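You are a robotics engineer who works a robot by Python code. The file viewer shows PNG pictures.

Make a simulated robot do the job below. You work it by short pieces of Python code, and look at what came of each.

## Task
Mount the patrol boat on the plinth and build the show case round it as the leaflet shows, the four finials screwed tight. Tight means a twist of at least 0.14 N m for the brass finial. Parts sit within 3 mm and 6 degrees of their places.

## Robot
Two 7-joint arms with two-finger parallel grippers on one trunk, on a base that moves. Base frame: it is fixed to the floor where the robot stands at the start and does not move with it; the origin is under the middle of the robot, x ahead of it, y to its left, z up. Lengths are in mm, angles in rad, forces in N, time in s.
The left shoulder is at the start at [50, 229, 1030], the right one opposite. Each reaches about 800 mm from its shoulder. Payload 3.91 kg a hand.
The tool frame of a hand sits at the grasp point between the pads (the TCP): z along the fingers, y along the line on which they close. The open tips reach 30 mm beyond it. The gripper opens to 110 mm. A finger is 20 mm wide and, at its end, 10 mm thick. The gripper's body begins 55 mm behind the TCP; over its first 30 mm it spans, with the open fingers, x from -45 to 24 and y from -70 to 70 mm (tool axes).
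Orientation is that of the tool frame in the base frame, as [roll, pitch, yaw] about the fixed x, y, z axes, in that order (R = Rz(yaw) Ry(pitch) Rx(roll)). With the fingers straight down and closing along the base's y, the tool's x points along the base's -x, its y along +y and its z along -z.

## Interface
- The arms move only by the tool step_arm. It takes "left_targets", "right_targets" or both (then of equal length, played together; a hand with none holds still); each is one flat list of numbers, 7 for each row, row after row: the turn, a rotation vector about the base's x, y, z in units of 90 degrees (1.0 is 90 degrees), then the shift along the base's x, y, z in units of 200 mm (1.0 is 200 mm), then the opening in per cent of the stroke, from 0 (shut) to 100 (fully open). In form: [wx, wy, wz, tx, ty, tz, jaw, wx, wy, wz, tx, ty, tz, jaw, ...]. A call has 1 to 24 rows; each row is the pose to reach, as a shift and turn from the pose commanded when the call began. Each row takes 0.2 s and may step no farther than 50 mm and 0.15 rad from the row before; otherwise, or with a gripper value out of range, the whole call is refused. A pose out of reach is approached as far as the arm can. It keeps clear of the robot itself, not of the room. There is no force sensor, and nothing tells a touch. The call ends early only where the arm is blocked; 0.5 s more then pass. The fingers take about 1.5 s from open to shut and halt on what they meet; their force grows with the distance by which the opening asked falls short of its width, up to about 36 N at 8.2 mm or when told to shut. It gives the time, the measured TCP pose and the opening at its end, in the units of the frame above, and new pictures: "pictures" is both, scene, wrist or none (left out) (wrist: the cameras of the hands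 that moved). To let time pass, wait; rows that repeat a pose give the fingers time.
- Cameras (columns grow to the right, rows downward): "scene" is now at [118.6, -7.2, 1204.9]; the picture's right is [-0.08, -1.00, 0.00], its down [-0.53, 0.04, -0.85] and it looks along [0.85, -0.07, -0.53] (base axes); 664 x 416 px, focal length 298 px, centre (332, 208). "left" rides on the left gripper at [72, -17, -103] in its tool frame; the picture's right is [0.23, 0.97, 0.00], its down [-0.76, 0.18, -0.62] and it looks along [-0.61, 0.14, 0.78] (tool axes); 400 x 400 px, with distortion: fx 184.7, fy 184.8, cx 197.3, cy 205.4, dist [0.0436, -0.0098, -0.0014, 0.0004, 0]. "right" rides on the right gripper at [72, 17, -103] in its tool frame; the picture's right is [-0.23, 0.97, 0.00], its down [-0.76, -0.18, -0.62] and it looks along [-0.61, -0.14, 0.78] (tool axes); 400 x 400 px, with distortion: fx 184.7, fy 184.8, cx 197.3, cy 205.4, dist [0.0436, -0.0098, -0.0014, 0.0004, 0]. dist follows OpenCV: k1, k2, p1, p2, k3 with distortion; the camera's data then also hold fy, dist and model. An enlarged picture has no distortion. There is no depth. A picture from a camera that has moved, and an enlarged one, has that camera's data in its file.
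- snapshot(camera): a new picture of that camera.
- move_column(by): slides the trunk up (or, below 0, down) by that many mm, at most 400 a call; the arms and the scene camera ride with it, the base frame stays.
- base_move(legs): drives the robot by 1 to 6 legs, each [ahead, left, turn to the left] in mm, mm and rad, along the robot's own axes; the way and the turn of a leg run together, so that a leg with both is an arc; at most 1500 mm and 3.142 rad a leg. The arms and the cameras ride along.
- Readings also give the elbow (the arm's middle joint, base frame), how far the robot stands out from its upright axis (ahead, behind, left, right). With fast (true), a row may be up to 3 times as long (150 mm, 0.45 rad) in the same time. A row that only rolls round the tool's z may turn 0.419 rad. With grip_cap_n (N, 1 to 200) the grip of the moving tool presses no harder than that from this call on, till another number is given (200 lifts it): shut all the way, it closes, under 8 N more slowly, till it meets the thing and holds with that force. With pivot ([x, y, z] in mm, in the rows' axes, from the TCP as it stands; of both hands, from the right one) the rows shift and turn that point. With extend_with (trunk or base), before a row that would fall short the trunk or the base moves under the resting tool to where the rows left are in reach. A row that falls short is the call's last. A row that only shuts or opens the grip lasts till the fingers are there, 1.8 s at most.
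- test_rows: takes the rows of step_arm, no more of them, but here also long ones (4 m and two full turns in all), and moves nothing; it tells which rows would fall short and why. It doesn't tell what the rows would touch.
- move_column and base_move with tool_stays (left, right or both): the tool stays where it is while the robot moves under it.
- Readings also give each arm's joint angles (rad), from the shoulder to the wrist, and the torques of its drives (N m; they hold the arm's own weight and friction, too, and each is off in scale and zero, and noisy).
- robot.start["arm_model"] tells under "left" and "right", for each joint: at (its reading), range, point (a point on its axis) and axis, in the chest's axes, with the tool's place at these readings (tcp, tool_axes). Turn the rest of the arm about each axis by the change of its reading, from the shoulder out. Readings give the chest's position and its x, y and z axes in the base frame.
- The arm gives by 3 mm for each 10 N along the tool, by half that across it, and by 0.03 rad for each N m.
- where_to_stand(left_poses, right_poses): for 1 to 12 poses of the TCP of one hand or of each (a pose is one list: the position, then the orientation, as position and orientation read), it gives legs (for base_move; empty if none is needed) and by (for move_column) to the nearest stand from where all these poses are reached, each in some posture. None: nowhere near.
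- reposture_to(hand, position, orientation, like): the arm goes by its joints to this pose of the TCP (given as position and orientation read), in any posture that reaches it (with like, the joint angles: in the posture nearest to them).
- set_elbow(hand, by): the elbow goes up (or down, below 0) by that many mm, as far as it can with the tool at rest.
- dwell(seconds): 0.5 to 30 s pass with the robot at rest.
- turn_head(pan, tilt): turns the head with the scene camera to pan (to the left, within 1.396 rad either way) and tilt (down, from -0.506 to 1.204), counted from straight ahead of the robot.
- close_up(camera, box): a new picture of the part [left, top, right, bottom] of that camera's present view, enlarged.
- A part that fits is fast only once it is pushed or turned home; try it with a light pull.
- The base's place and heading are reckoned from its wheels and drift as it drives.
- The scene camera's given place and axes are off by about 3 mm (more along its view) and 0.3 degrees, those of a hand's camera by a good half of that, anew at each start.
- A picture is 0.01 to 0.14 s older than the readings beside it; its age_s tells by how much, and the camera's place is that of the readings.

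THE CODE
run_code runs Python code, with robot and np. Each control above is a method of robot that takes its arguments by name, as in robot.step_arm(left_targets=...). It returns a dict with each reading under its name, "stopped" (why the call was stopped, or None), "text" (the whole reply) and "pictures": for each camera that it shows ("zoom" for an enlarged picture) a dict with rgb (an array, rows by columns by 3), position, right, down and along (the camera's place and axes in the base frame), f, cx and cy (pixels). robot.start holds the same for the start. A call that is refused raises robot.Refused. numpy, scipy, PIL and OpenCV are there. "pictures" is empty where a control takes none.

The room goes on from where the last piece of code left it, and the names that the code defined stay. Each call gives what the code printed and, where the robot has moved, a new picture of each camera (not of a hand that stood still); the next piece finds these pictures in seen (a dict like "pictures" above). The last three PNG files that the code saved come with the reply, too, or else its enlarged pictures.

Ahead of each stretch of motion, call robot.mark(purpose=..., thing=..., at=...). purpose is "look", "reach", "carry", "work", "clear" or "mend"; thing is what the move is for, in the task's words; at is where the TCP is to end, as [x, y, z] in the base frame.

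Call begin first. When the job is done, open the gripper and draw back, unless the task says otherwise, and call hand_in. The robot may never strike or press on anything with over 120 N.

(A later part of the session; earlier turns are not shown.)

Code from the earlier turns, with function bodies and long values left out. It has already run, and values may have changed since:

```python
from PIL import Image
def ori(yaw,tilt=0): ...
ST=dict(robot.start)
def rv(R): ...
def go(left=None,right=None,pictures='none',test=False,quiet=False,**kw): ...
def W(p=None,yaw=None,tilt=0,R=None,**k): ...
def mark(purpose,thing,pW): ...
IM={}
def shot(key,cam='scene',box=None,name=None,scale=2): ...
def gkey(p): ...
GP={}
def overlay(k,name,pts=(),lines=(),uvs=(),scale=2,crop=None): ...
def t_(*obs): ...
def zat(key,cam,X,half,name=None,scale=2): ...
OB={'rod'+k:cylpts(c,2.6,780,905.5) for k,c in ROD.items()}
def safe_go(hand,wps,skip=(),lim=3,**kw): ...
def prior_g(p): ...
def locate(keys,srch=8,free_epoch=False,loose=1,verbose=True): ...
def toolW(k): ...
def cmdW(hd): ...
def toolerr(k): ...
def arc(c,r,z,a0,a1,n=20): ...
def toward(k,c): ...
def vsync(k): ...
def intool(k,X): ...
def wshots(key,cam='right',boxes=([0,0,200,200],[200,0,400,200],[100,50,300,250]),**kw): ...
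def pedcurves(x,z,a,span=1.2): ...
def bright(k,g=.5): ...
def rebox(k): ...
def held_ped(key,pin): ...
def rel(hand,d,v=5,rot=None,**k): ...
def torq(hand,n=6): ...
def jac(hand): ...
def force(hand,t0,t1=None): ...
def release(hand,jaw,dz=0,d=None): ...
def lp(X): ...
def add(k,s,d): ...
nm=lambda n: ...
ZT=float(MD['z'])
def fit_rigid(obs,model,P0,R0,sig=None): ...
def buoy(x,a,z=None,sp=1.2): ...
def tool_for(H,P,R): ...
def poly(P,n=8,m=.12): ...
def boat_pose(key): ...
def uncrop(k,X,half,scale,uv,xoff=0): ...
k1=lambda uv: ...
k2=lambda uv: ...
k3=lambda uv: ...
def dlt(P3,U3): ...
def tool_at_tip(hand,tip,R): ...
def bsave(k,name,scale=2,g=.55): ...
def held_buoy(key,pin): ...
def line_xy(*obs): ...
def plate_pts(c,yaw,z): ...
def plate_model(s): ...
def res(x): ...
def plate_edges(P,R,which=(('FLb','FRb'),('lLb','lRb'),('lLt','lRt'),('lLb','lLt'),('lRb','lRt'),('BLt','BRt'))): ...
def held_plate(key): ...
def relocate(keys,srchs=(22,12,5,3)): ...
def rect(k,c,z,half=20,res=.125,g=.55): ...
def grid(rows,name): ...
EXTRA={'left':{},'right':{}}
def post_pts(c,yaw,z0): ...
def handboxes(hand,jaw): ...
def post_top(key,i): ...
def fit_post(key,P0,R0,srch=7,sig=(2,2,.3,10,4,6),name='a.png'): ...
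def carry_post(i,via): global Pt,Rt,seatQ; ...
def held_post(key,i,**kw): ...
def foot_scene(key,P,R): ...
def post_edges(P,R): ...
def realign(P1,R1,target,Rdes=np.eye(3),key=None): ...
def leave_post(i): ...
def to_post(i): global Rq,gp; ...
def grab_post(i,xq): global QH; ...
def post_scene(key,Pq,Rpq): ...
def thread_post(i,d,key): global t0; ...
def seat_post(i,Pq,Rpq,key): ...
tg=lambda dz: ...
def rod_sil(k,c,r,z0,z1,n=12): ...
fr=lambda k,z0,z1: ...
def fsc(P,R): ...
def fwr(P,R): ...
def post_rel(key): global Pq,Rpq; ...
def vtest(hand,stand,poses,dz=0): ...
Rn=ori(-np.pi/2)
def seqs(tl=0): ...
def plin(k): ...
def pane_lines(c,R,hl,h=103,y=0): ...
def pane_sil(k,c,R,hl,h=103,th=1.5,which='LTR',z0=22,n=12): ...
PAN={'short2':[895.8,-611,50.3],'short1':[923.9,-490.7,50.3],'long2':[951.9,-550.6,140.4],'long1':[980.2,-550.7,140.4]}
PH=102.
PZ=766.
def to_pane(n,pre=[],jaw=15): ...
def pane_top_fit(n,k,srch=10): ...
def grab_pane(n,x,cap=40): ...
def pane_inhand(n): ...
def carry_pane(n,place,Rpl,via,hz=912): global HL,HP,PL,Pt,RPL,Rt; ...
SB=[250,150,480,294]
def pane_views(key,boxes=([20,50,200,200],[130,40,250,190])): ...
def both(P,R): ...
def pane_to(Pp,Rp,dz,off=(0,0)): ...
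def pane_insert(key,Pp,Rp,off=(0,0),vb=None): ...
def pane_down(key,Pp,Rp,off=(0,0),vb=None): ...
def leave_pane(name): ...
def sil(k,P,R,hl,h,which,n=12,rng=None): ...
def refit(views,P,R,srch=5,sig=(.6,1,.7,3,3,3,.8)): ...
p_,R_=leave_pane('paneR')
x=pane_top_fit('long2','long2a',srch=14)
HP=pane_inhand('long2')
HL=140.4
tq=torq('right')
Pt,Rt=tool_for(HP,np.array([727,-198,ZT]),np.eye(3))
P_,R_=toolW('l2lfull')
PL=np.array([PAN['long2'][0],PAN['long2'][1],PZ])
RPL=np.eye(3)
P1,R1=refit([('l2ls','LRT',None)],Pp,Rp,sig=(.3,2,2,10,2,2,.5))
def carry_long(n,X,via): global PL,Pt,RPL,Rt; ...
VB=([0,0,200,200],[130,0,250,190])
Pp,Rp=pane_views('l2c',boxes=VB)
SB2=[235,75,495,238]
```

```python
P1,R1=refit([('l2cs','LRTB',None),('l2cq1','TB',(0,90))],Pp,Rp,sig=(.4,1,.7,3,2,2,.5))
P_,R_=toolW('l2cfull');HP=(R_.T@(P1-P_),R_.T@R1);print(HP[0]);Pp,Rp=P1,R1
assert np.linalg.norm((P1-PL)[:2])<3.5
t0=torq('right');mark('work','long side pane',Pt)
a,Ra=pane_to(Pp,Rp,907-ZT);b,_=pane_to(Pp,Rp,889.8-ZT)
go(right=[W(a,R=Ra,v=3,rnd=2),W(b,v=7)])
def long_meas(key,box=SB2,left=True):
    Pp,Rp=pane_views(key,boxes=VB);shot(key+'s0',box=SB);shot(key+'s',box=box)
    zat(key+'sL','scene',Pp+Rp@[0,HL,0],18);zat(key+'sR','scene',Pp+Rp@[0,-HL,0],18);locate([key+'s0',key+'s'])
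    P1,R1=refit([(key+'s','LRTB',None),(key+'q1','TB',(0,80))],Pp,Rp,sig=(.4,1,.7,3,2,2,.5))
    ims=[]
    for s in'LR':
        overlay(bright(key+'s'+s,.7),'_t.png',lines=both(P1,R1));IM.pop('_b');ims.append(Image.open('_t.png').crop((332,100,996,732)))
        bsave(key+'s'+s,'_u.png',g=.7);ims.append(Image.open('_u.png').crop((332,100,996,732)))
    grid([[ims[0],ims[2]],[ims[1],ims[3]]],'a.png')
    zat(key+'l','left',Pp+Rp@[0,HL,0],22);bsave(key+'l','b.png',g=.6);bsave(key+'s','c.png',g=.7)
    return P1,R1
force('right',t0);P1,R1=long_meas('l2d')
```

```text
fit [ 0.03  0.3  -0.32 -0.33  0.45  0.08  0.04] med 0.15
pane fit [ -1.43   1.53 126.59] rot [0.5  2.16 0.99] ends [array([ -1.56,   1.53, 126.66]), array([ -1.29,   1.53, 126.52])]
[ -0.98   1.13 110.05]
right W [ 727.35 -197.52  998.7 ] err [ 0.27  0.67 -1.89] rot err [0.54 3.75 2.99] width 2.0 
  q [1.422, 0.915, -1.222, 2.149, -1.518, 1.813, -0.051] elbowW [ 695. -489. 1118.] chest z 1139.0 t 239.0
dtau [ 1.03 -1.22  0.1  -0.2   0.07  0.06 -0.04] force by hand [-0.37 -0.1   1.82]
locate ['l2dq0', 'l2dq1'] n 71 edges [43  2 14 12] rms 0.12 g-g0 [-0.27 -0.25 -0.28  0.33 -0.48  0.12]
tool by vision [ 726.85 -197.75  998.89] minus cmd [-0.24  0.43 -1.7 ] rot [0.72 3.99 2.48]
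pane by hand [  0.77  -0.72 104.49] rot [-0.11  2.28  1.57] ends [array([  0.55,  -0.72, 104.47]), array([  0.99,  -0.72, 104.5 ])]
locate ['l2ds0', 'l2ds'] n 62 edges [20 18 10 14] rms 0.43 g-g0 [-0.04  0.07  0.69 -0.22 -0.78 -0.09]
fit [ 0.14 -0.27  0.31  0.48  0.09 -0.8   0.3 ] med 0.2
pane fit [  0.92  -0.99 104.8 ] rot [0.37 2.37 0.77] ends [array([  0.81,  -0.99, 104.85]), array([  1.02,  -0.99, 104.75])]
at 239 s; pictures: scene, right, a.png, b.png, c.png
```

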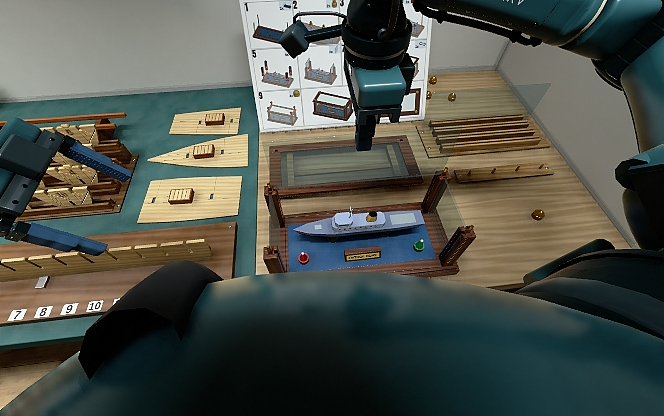

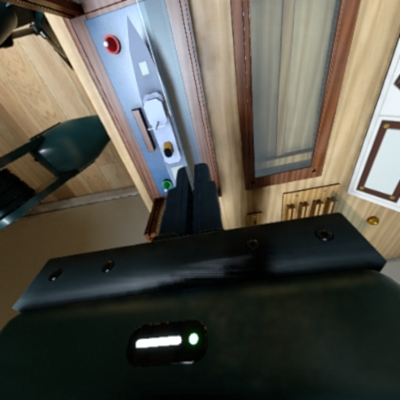

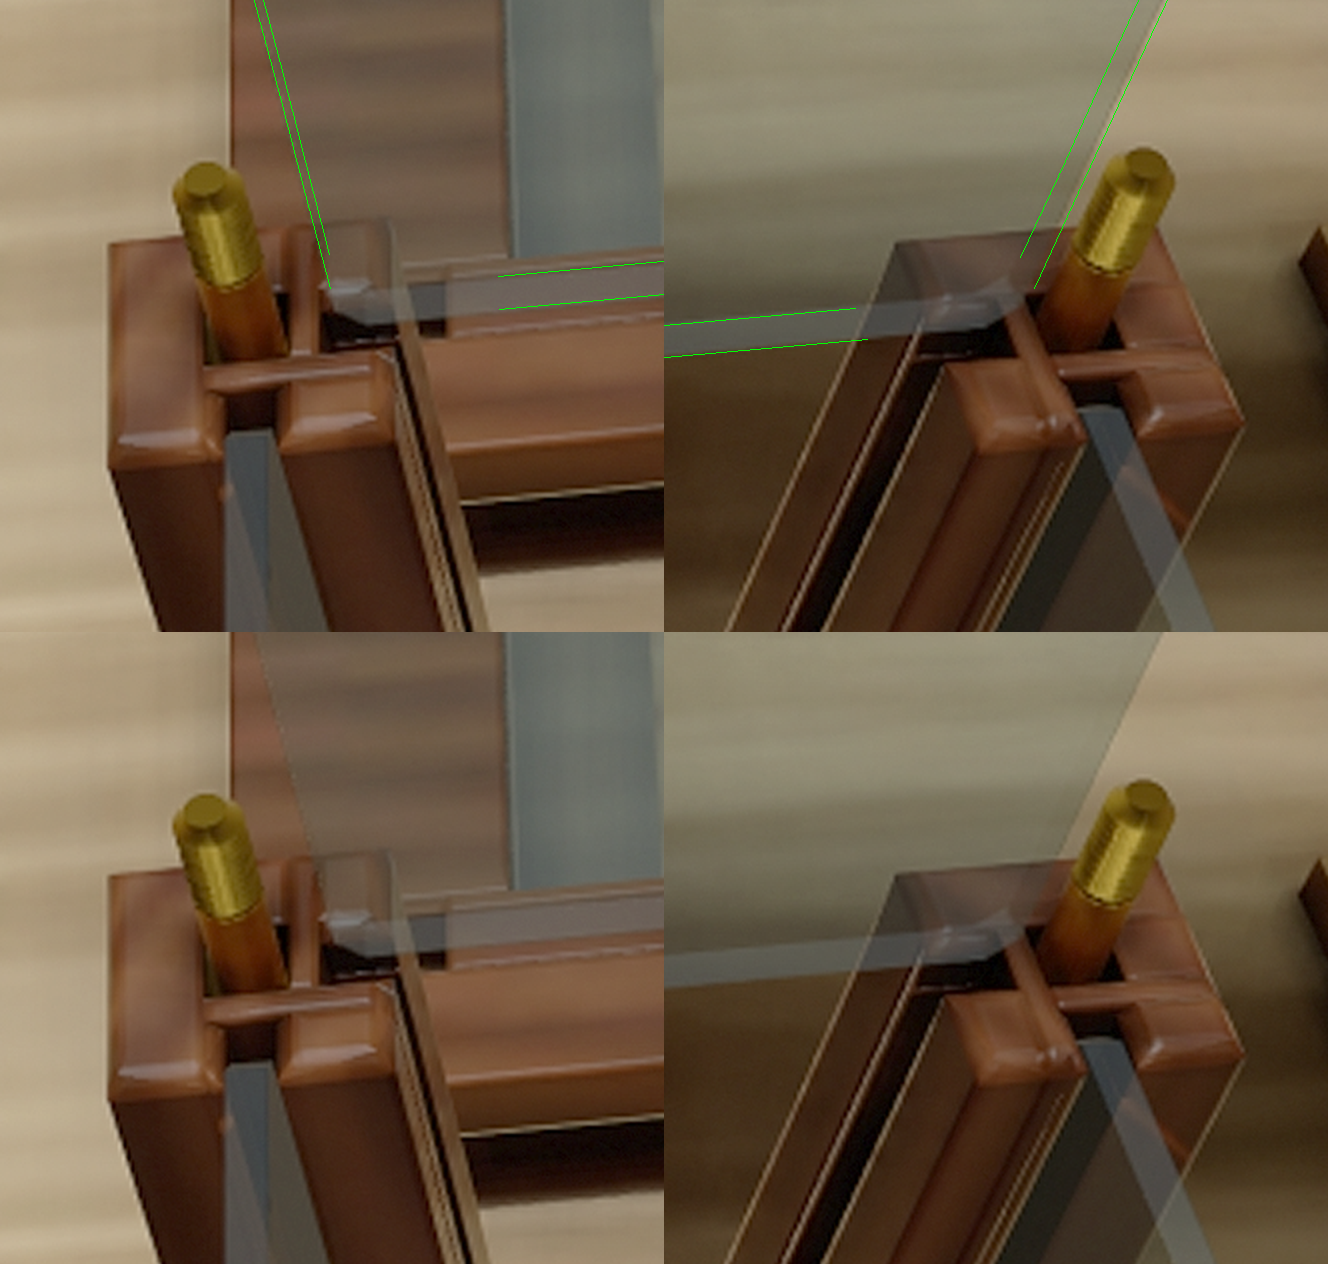

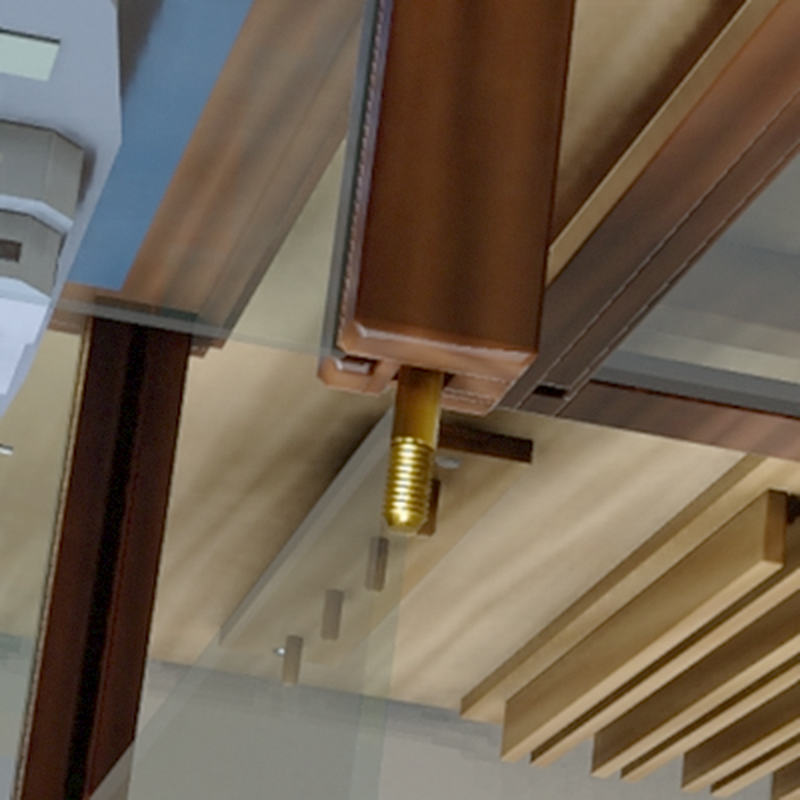

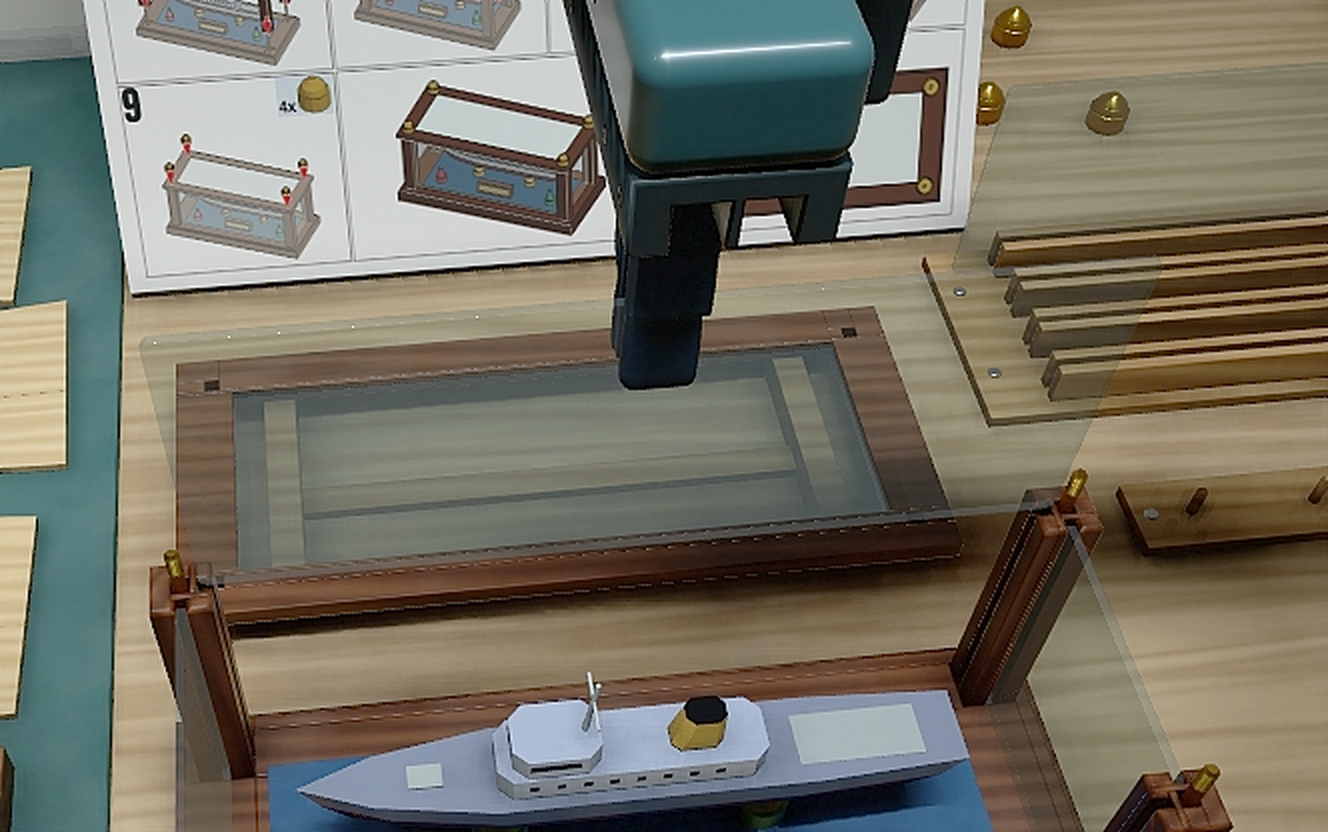

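```python
P_,R_=toolW('l2dfull');HP=(R_.T@(P1-P_),R_.T@R1);Pp,Rp=P1,R1
Pp,Rp,F=pane_insert('l2e',Pp,Rp,vb=VB)
assert Pp[2]<881.5 and abs(F[2])<4
Pp,Rp,F=pane_down('l2f',Pp,Rp,vb=VB)
shot('l2fs',box=SB);bsave('l2fs','a.png',g=.7)
```

```text
right W [ 726.26 -198.02  990.9 ] err [ 0.35 -0.87 -0.54] rot err [0.91 6.13 3.76] width 2.0 
  q [1.403, 0.915, -1.234, 2.155, -1.543, 1.798, -0.049] elbowW [ 696. -488. 1113.] chest z 1139.2 t 240.2
dtau [-0.07 -1.14 -0.56 -0.25 -0.03  0.03 -0.03] force by hand [ 0.15  0.04 -1.28]
locate ['l2eq0', 'l2eq1'] n 67 edges [42  1 14 10] rms 0.15 g-g0 [-0.55 -0.31  0.19 -0.02 -0.83  0.46]
tool by vision [ 725.61 -197.05  989.77] minus cmd [-0.3   0.11 -1.66] rot [1.93 6.27 3.04]
pane by hand [-0.31 -0.19 95.68] rot [1.21 2.28 0.56] ends [array([-0.39, -0.19, 95.85]), array([-0.23, -0.19, 95.51])]
clear: [(2.7, 'rodBR', 'pane', 0), (3.3, 'rodBL', 'pane', 6), (5.6, 'paneR', 'pane', 8), (6.3, 'paneL', 'pane', 10), (22.8, 'boat', 'tip-', 10)] of 11
11 rows: every row is in reach
right W [ 726.73 -196.49  894.  ] err [ 0.76  0.34 -0.16] rot err [ 1.12 -1.78  4.33] width 2.0 
  q [1.253, 0.932, -1.389, 2.155, -1.777, 1.611, -0.075] elbowW [ 685. -495. 1073.] chest z 1136.5 t 242.6
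dtau [-0.92  0.1  -0.92  0.89 -0.13 -0.05 -0.04] force by hand [ 0.18  0.27 -2.64]
locate ['l2fq0', 'l2fq1'] n 35 edges [22  0 12  1] rms 0.09 g-g0 [-0.73 -0.12 -0.29  0.04 -0.9   0.14]
tool by vision [ 725.12 -196.1   894.12] minus cmd [-0.84  0.73 -0.03] rot [ 2.03 -0.95  4.18]
pane by hand [0.25 0.64 0.04] rot [ 0.11 -7.22  1.14] ends [array([0.09, 0.64, 0.06]), array([0.41, 0.64, 0.03])]
at 243 s; pictures: scene, right, a.png
```

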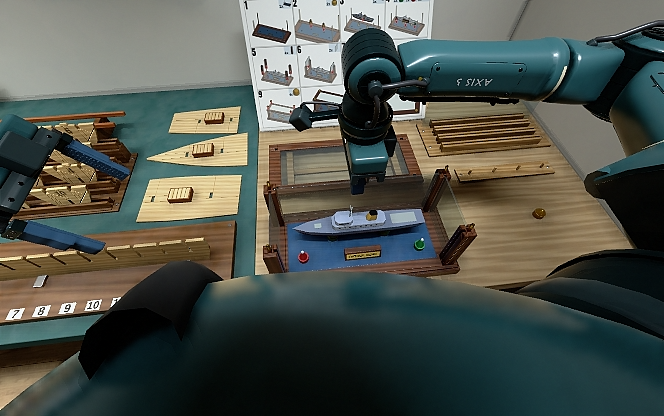

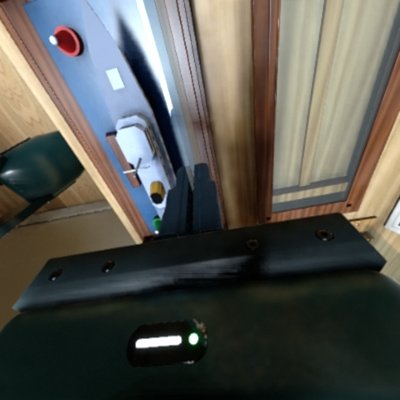

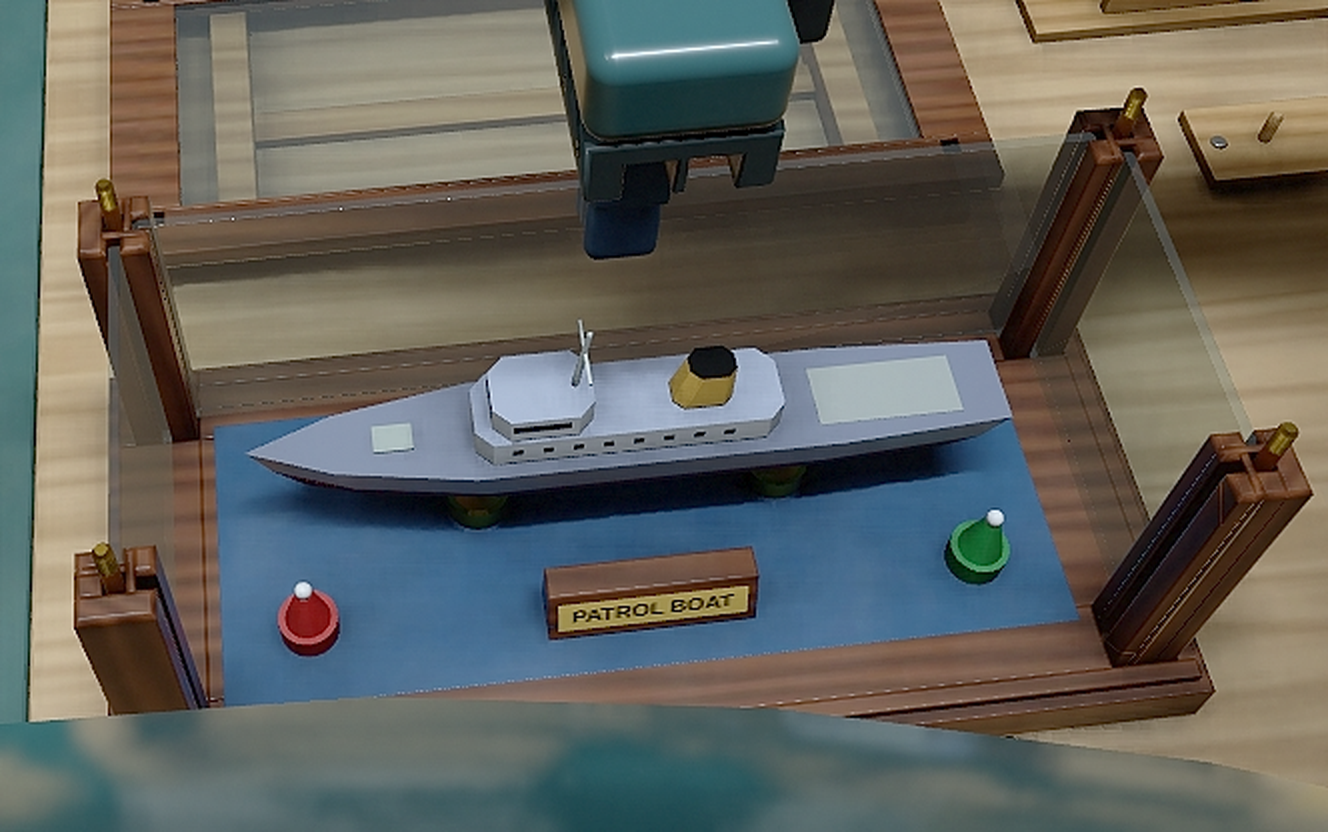

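```python
p_,R_=leave_pane('paneB');PAN['long1'][0]=979
to_pane('long1',[W(p_+[0,0,58],R=R_,v=28,rnd=15),W([860,-370,955],R=Rn,v=42),W([972,-542,938],R=Rn,v=42,rnd=20)])
x=pane_top_fit('long1','long1a',srch=14)
```

```text
right W [ 726.63 -196.46  894.  ] err [ 0.66  0.37 -1.66] rot err [ 1.12 -1.78  4.33] width 15.4 
  q [1.253, 0.932, -1.389, 2.155, -1.777, 1.611, -0.073] elbowW [ 685. -495. 1073.] chest z 1136.4 t 243.3
clear: [(5.7, 'paneB', 'tip-', 0), (11.5, 'long1', 'tip+', 14), (16.6, 'boat', 'tip-', 0), (67.6, 'PBR', 'tip-', 5), (70.0, 'rodBR', 'tip-', 5)] of 15
15 rows: every row is in reach
right W [ 978.42 -550.26  907.5 ] err [ 0.52  0.04 -0.3 ] rot err [ 5.   -1.58  5.  ] width 15.4 
  q [1.365, 0.983, -1.274, 0.611, -1.733, 1.548, -1.662] elbowW [ 680. -505. 1111.] chest z 1139.5 t 246.9
tool by vision [ 977.77 -550.36  907.08] minus cmd [-0.13 -0.06 -0.72] rot [ 5.72 -1.07  4.05]
fit [ 978.25 -550.7     2.17] med 0.07
at 247 s; pictures: scene, right, b.png, a.png
```

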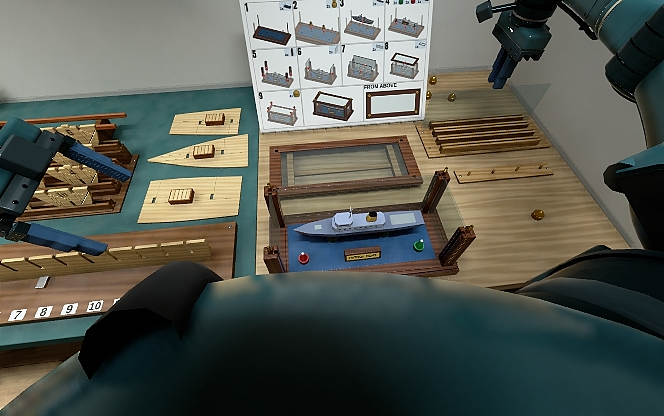

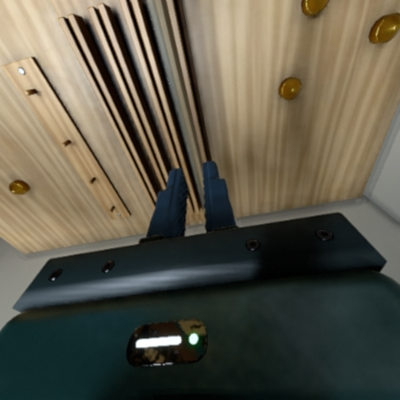

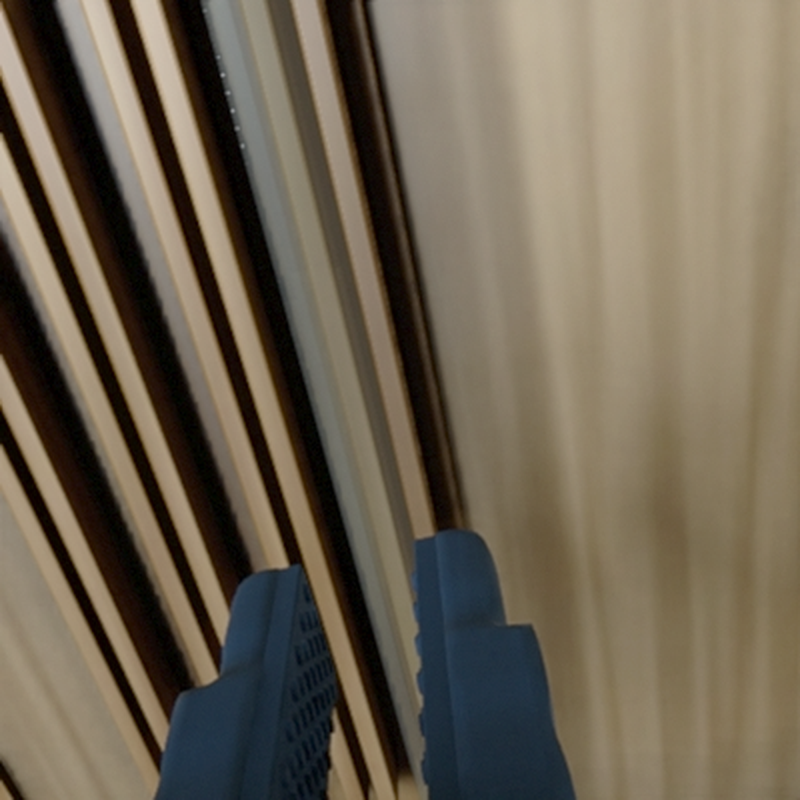

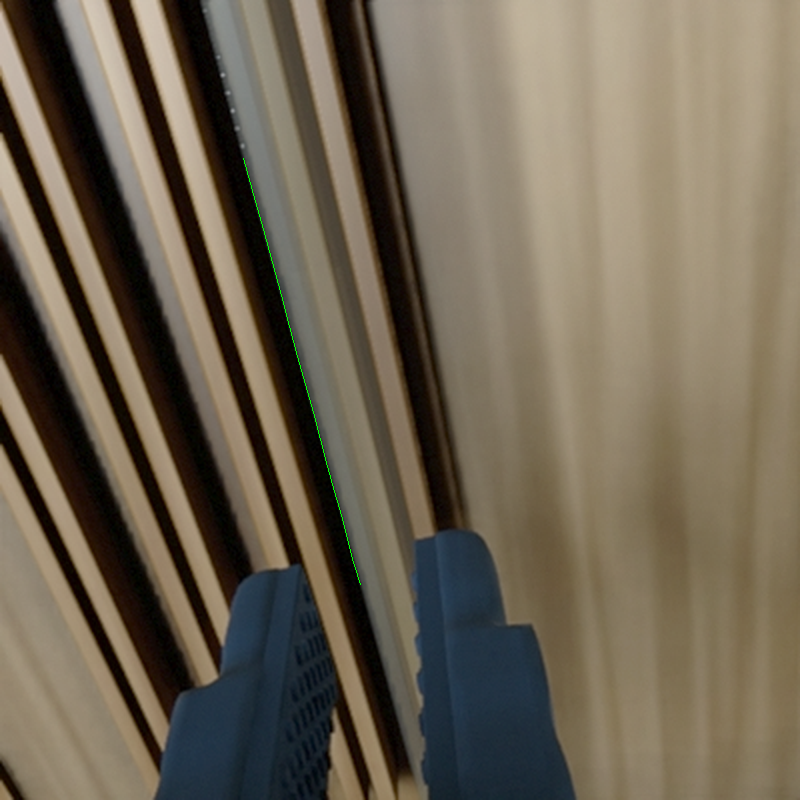

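```python
shot('fw1',cam='right',box=[260,55,320,115]);shot('fw2',cam='right',box=[285,0,400,60]);shot('fs1',box=[415,68,470,104])
grab_pane('long1',x,cap=200);assert 1<ST['right_width']<3
HP=pane_inhand('long1');HL=140.4
def carry_long(n,X,via):
    global PL,RPL,Pt,Rt
    PL=np.array([X,-198,ZT]);RPL=np.eye(3);OB.pop(n,None)
    EXTRA['right']={'pane':(HP[0]+[-HL,-1.5,-PH],HP[0]+[HL,1.5,0])}
    Pt,Rt=tool_for(HP,PL,RPL);p_,R_=cmdW('right');mark('carry','long side pane',Pt)
    safe_go('right',[W(p_+[0,0,26],R=R_,v=10,rnd=0)]+via(p_,R_)+[W(Pt+[0,0,912-ZT+13],R=Rt,v=30,rnd=10),W(Pt+[0,0,912-ZT],R=Rt,v=10)],skip=('slots','rack','table'),lim=2)
carry_long('long1',615,lambda p,R:[W(p+[-28,10,85],R=R,v=26,rnd=30),W([820,-390,1042],R=Rt,v=34)])
VB=([100,0,330,200],[130,0,250,190])
Pp,Rp=pane_views('l1c',boxes=VB)
SB3=[225,125,515,306]
shot('l1cs0',box=SB);shot('l1cs',box=SB3);locate(['l1cs0','l1cs'])
overlay(bright('l1cs',.7),'a.png',lines=sil('l1cs',Pp,Rp,HL,102.5,'LRTB'));IM.pop('_b')
overlay(bright('l1cq1',.7),'b.png',lines=sil('l1cq1',Pp,Rp,HL,102.5,'TB',rng=(0,90)));IM.pop('_b');
```

```text
right W [ 977.77 -550.69  875.5 ] err [ 0.62 -0.39 -2.3 ] rot err [-4.   0.6 -4. ] width 11.5 
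  q [1.306, 0.96, -1.276, 0.581, -1.723, 1.485, -1.663] elbowW [ 681. -501. 1094.] chest z 1139.5 t 248.0
right W [ 977.77 -550.69  875.5 ] err [ 0.62 -0.39 -2.3 ] rot err [-4.   0.6 -4. ] width 2.3 
  q [1.306, 0.96, -1.276, 0.581, -1.723, 1.485, -1.663] elbowW [ 681. -501. 1094.] chest z 1139.5 t 248.8
tool by vision [ 976.96 -550.12  875.89] minus cmd [-0.19  0.18 -1.91] rot [-3.71  0.08 -4.92]
clear: [(9.7, 'table', 'pane', 0), (21.1, 'wallR', 'pane', 0), (22.4, 'rodBR', 'pane', 16), (34.4, 'leaflet', 'pane', 0), (101.2, 'fin3', 'pane', 0)] of 24
24 rows: every row is in reach
right W [ 613.71 -198.18 1021.  ] err [-0.19 -0.75 -0.89] rot err [-2.28  2.6  -7.01] width 1.9 
  q [1.484, 0.85, -1.15, 2.489, -1.316, 1.834, 0.393] elbowW [ 704. -469. 1132.] chest z 1139.5 t 253.9
locate ['l1cq0', 'l1cq1'] n 58 edges [22 14 22  0] rms 0.1 g-g0 [-0.81 -0.39  0.05  0.57 -1.03 -0.64]
tool by vision [ 612.84 -197.06 1020.78] minus cmd [-1.06  0.37 -1.11] rot [-0.38  2.1  -6.77]
pane by hand [ -1.3    0.32 126.53] rot [-0.38  2.1  -6.77] ends [array([ -0.35,   0.32, 126.48]), array([ -2.25,   0.32, 126.59])]
locate ['l1cs0', 'l1cs'] n 94 edges [40 24  8 22] rms 0.3 g-g0 [ 0.    0.12  0.51  0.03 -0.86  0.17]
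at 254 s; pictures: scene, right, a.png, b.png
```

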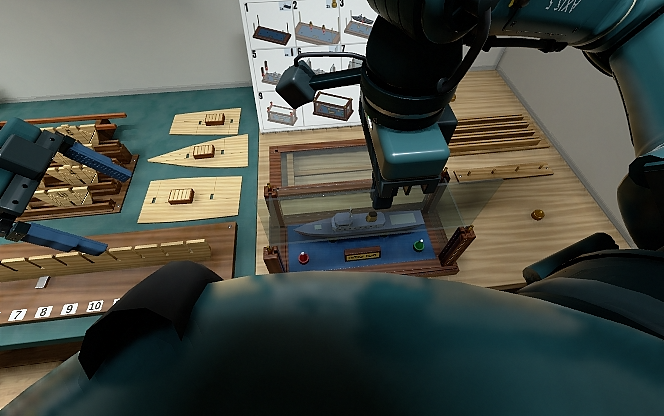

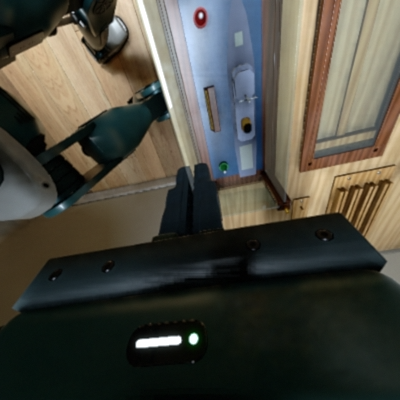

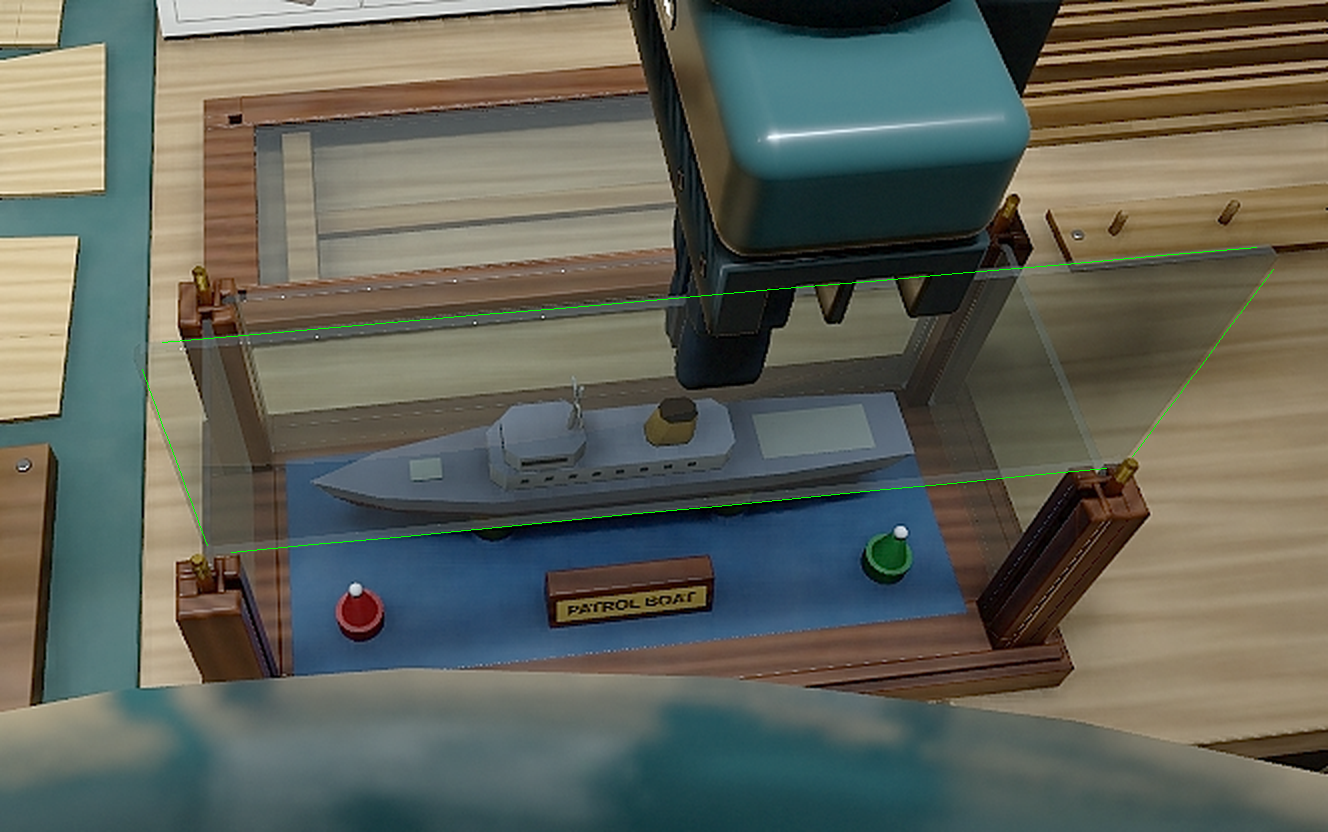

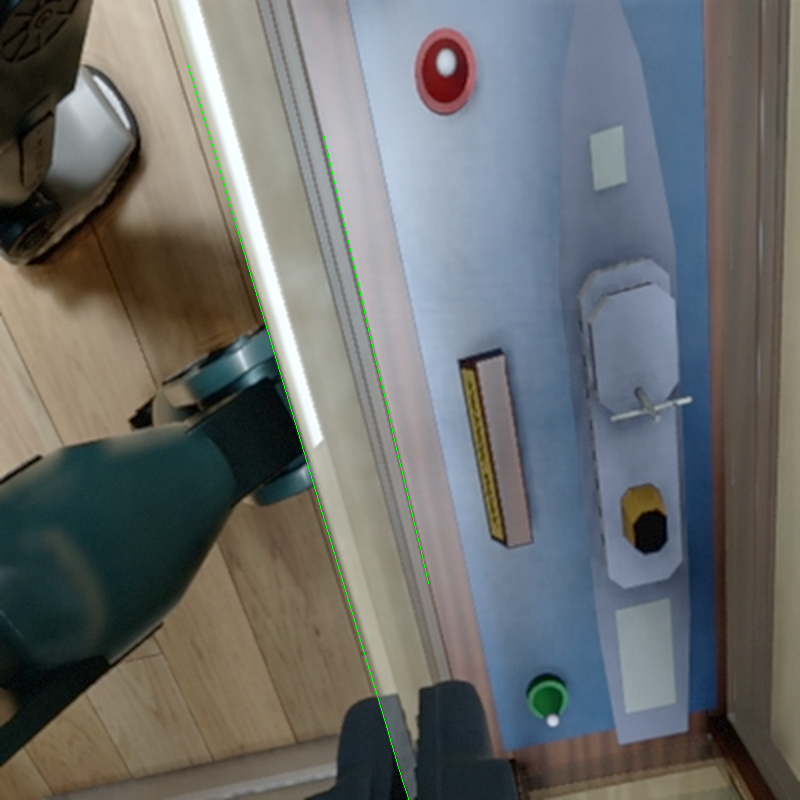

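```python
P1,R1=refit([('l1cs','LRTB',None),('l1cq1','TB',(0,90))],Pp,Rp,sig=(.4,1,.7,3,2,2,.5))
P_,R_=toolW('l1cfull');HP=(R_.T@(P1-P_),R_.T@R1);print(HP[0]);Pp,Rp=P1,R1
assert np.linalg.norm((P1-PL)[:2])<3.5
t0=torq('right');mark('work','long side pane',Pt)
a,Ra=pane_to(Pp,Rp,907-ZT);b,_=pane_to(Pp,Rp,890-ZT)
go(right=[W(a,R=Ra,v=3,rnd=2),W(b,v=7)])
force('right',t0);P1,R1=long_meas('l1d',box=SB3)
```

```text
fit [ 0.11  1.26  0.01  0.92  0.67 -0.35  0.18] med 0.21
pane fit [ -1.18   1.58 126.54] rot [ 0.54  2.78 -7.12] ends [array([ -0.18,   1.57, 126.61]), array([ -2.18,   1.58, 126.46])]
[  1.1    1.21 109.88]
right W [ 615.65 -199.71  999.  ] err [ 0.87 -0.76 -2.  ] rot err [-1.76  4.36 -5.13] width 1.9 
  q [1.426, 0.874, -1.187, 2.506, -1.401, 1.812, 0.36] elbowW [ 706. -475. 1118.] chest z 1139.5 t 255.2
dtau [-0.24  0.4   0.28  0.85  0.02  0.02  0.06] force by hand [-0.31 -0.27 -0.07]
locate ['l1dq0', 'l1dq1'] n 51 edges [16 12 23  0] rms 0.1 g-g0 [-0.67 -0.2   0.22  0.07 -0.57 -0.84]
tool by vision [ 614.53 -198.95  999.83] minus cmd [-0.25 -0.01 -1.17] rot [-0.62  4.49 -5.28]
pane by hand [  0.55  -0.39 105.59] rot [-0.24  2.39  1.49] ends [array([  0.34,  -0.39, 105.55]), array([  0.76,  -0.39, 105.62])]
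locate ['l1ds0', 'l1ds'] n 98 edges [41 24 11 22] rms 0.57 g-g0 [-0.09  0.07  0.54 -0.18 -0.84 -0.3 ]
fit [-0.03 -0.38  0.34 -0.65 -0.34  0.91  0.35] med 0.15
pane fit [  0.52  -0.78 105.92] rot [-0.9   2.05  2.4 ] ends [array([  0.19,  -0.78, 105.8 ]), array([  0.86,  -0.78, 106.05])]
at 255 s; pictures: scene, right, a.png, b.png, c.png
```

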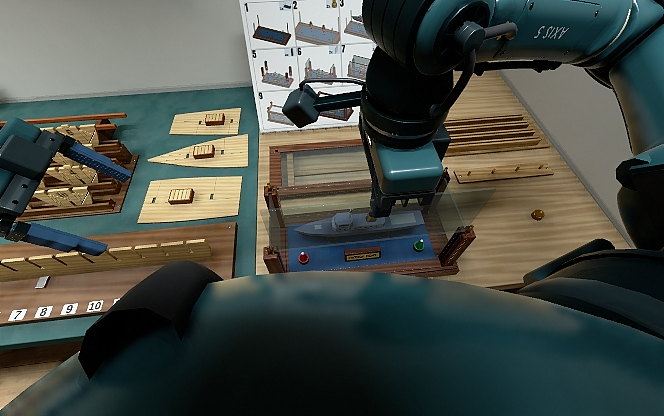

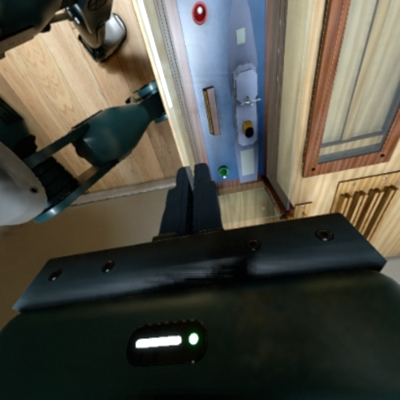

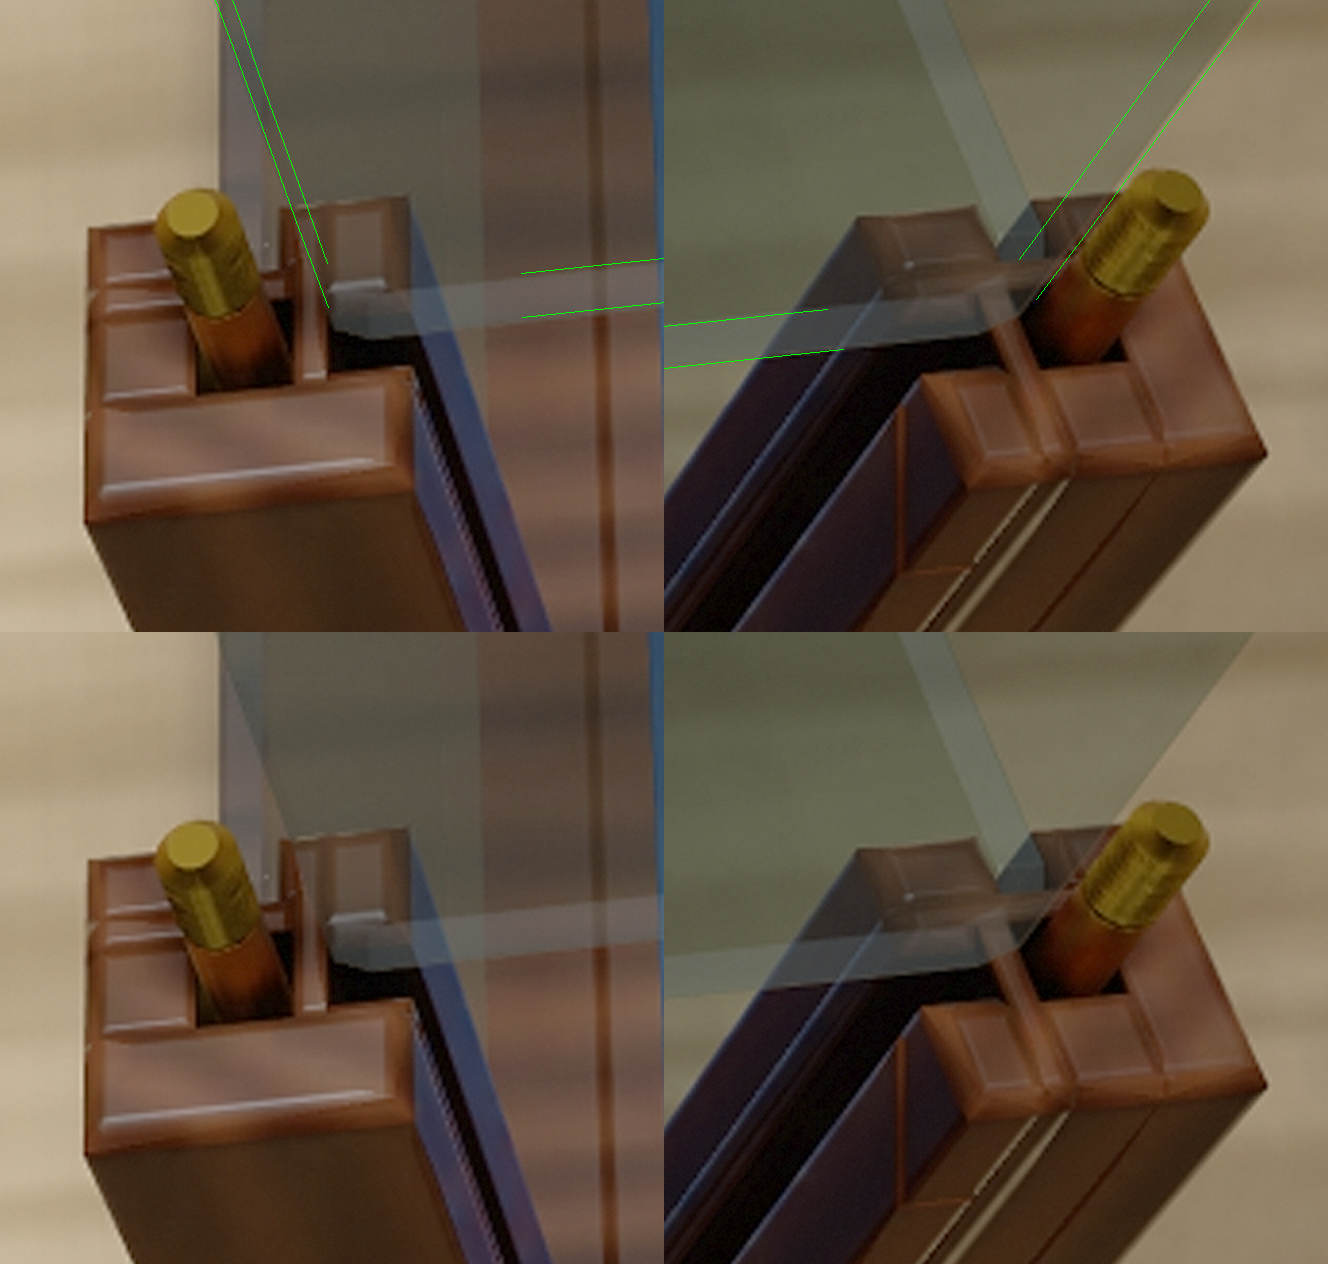

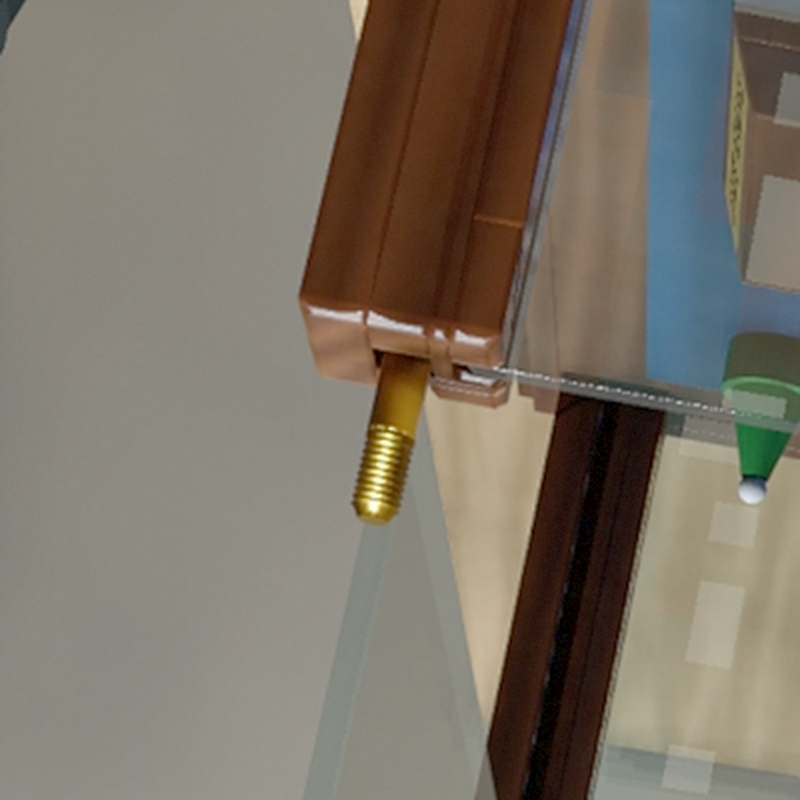

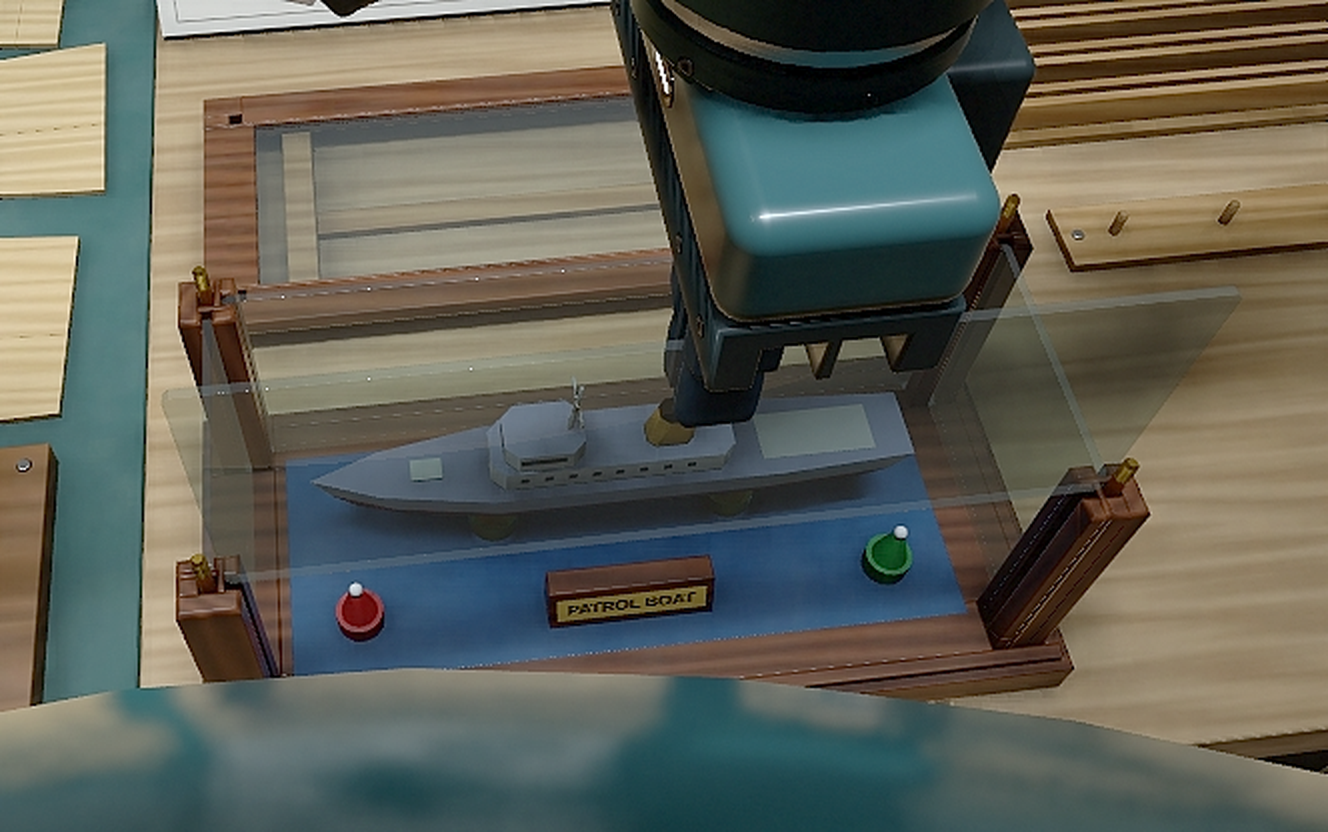

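```python
P_,R_=toolW('l1dfull');HP=(R_.T@(P1-P_),R_.T@R1);Pp,Rp=P1,R1
Pp,Rp,F=pane_insert('l1e',Pp,Rp,vb=VB)
assert Pp[2]<881.5 and abs(F[2])<4
Pp,Rp,F=pane_down('l1f',Pp,Rp,vb=VB)
shot('l1fs',box=SB);bsave('l1fs','a.png',g=.7)
```

```text
right W [ 615.3  -197.09  991.  ] err [1.27 1.18 0.28] rot err [-2.65  6.42 -2.73] width 1.9 
  q [1.403, 0.869, -1.208, 2.512, -1.442, 1.801, 0.361] elbowW [ 701. -478. 1111.] chest z 1139.5 t 256.8
dtau [-0.01 -0.36 -0.07  1.13  0.07  0.14  0.12] force by hand [-0.48 -0.88 -0.23]
locate ['l1eq0', 'l1eq1'] n 47 edges [15 10 22  0] rms 0.09 g-g0 [-0.73 -0.12  0.08  0.17 -0.95 -0.34]
tool by vision [ 613.93 -196.91  990.51] minus cmd [-0.1   1.36 -0.21] rot [-2.51  6.18 -2.55]
pane by hand [-0.04  1.16 96.6 ] rot [-1.9   1.69  2.73] ends [array([-0.42,  1.16, 96.34]), array([ 0.35,  1.16, 96.87])]
clear: [(1.2, 'rodFR', 'pane', 1), (3.9, 'paneR', 'pane', 10), (4.1, 'rodFL', 'pane', 0), (7.1, 'paneL', 'pane', 2), (15.6, 'plateL', 'pane', 6)] of 11
11 rows: right hand would fall short: row 2, 3, 4, 5, 6, 7 (row 2: joint 4 at its end (1 is at the shoulder); short by 9.0 mm and 0.0 rad; another posture of the arm reaches the last pose; with extend_with the robot looks for a place from which the rows are in reach)
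Traceback (most recent call last):
  File "code137", line 5, in <module>
    Pp,Rp,F=pane_down('l1f',Pp,Rp,vb=VB)
            ~~~~~~~~~^^^^^^^^^^^^^^^^^^^
  File "code124", line 10, in pane_down
    safe_go('right',[W(a,R=Ra,v=8,rnd=0),W(b,v=15,rnd=0),W(c,v=3.2)],skip=('plinth','PFL','PBL','PFR','PBR'),lim=1)
    ~~~~~~~^^^^^^^^^^^^^^^^^^^^^^^^^^^^^^^^^^^^^^^^^^^^^^^^^^^^^^^^^^^^^^^^^^^^^^^^^^^^^^^^^^^^^^^^^^^^^^^^^^^^^^^^
  File "code31", line 48, in safe_go
    assert c>=lim,'too close';assert 'every row' in r['text'],'reach'
                                     ^^^^^^^^^^^^^^^^^^^^^^^^
AssertionError: reach
at 257 s; pictures: scene, right, 995_zoom.png, 996_zoom.png
```

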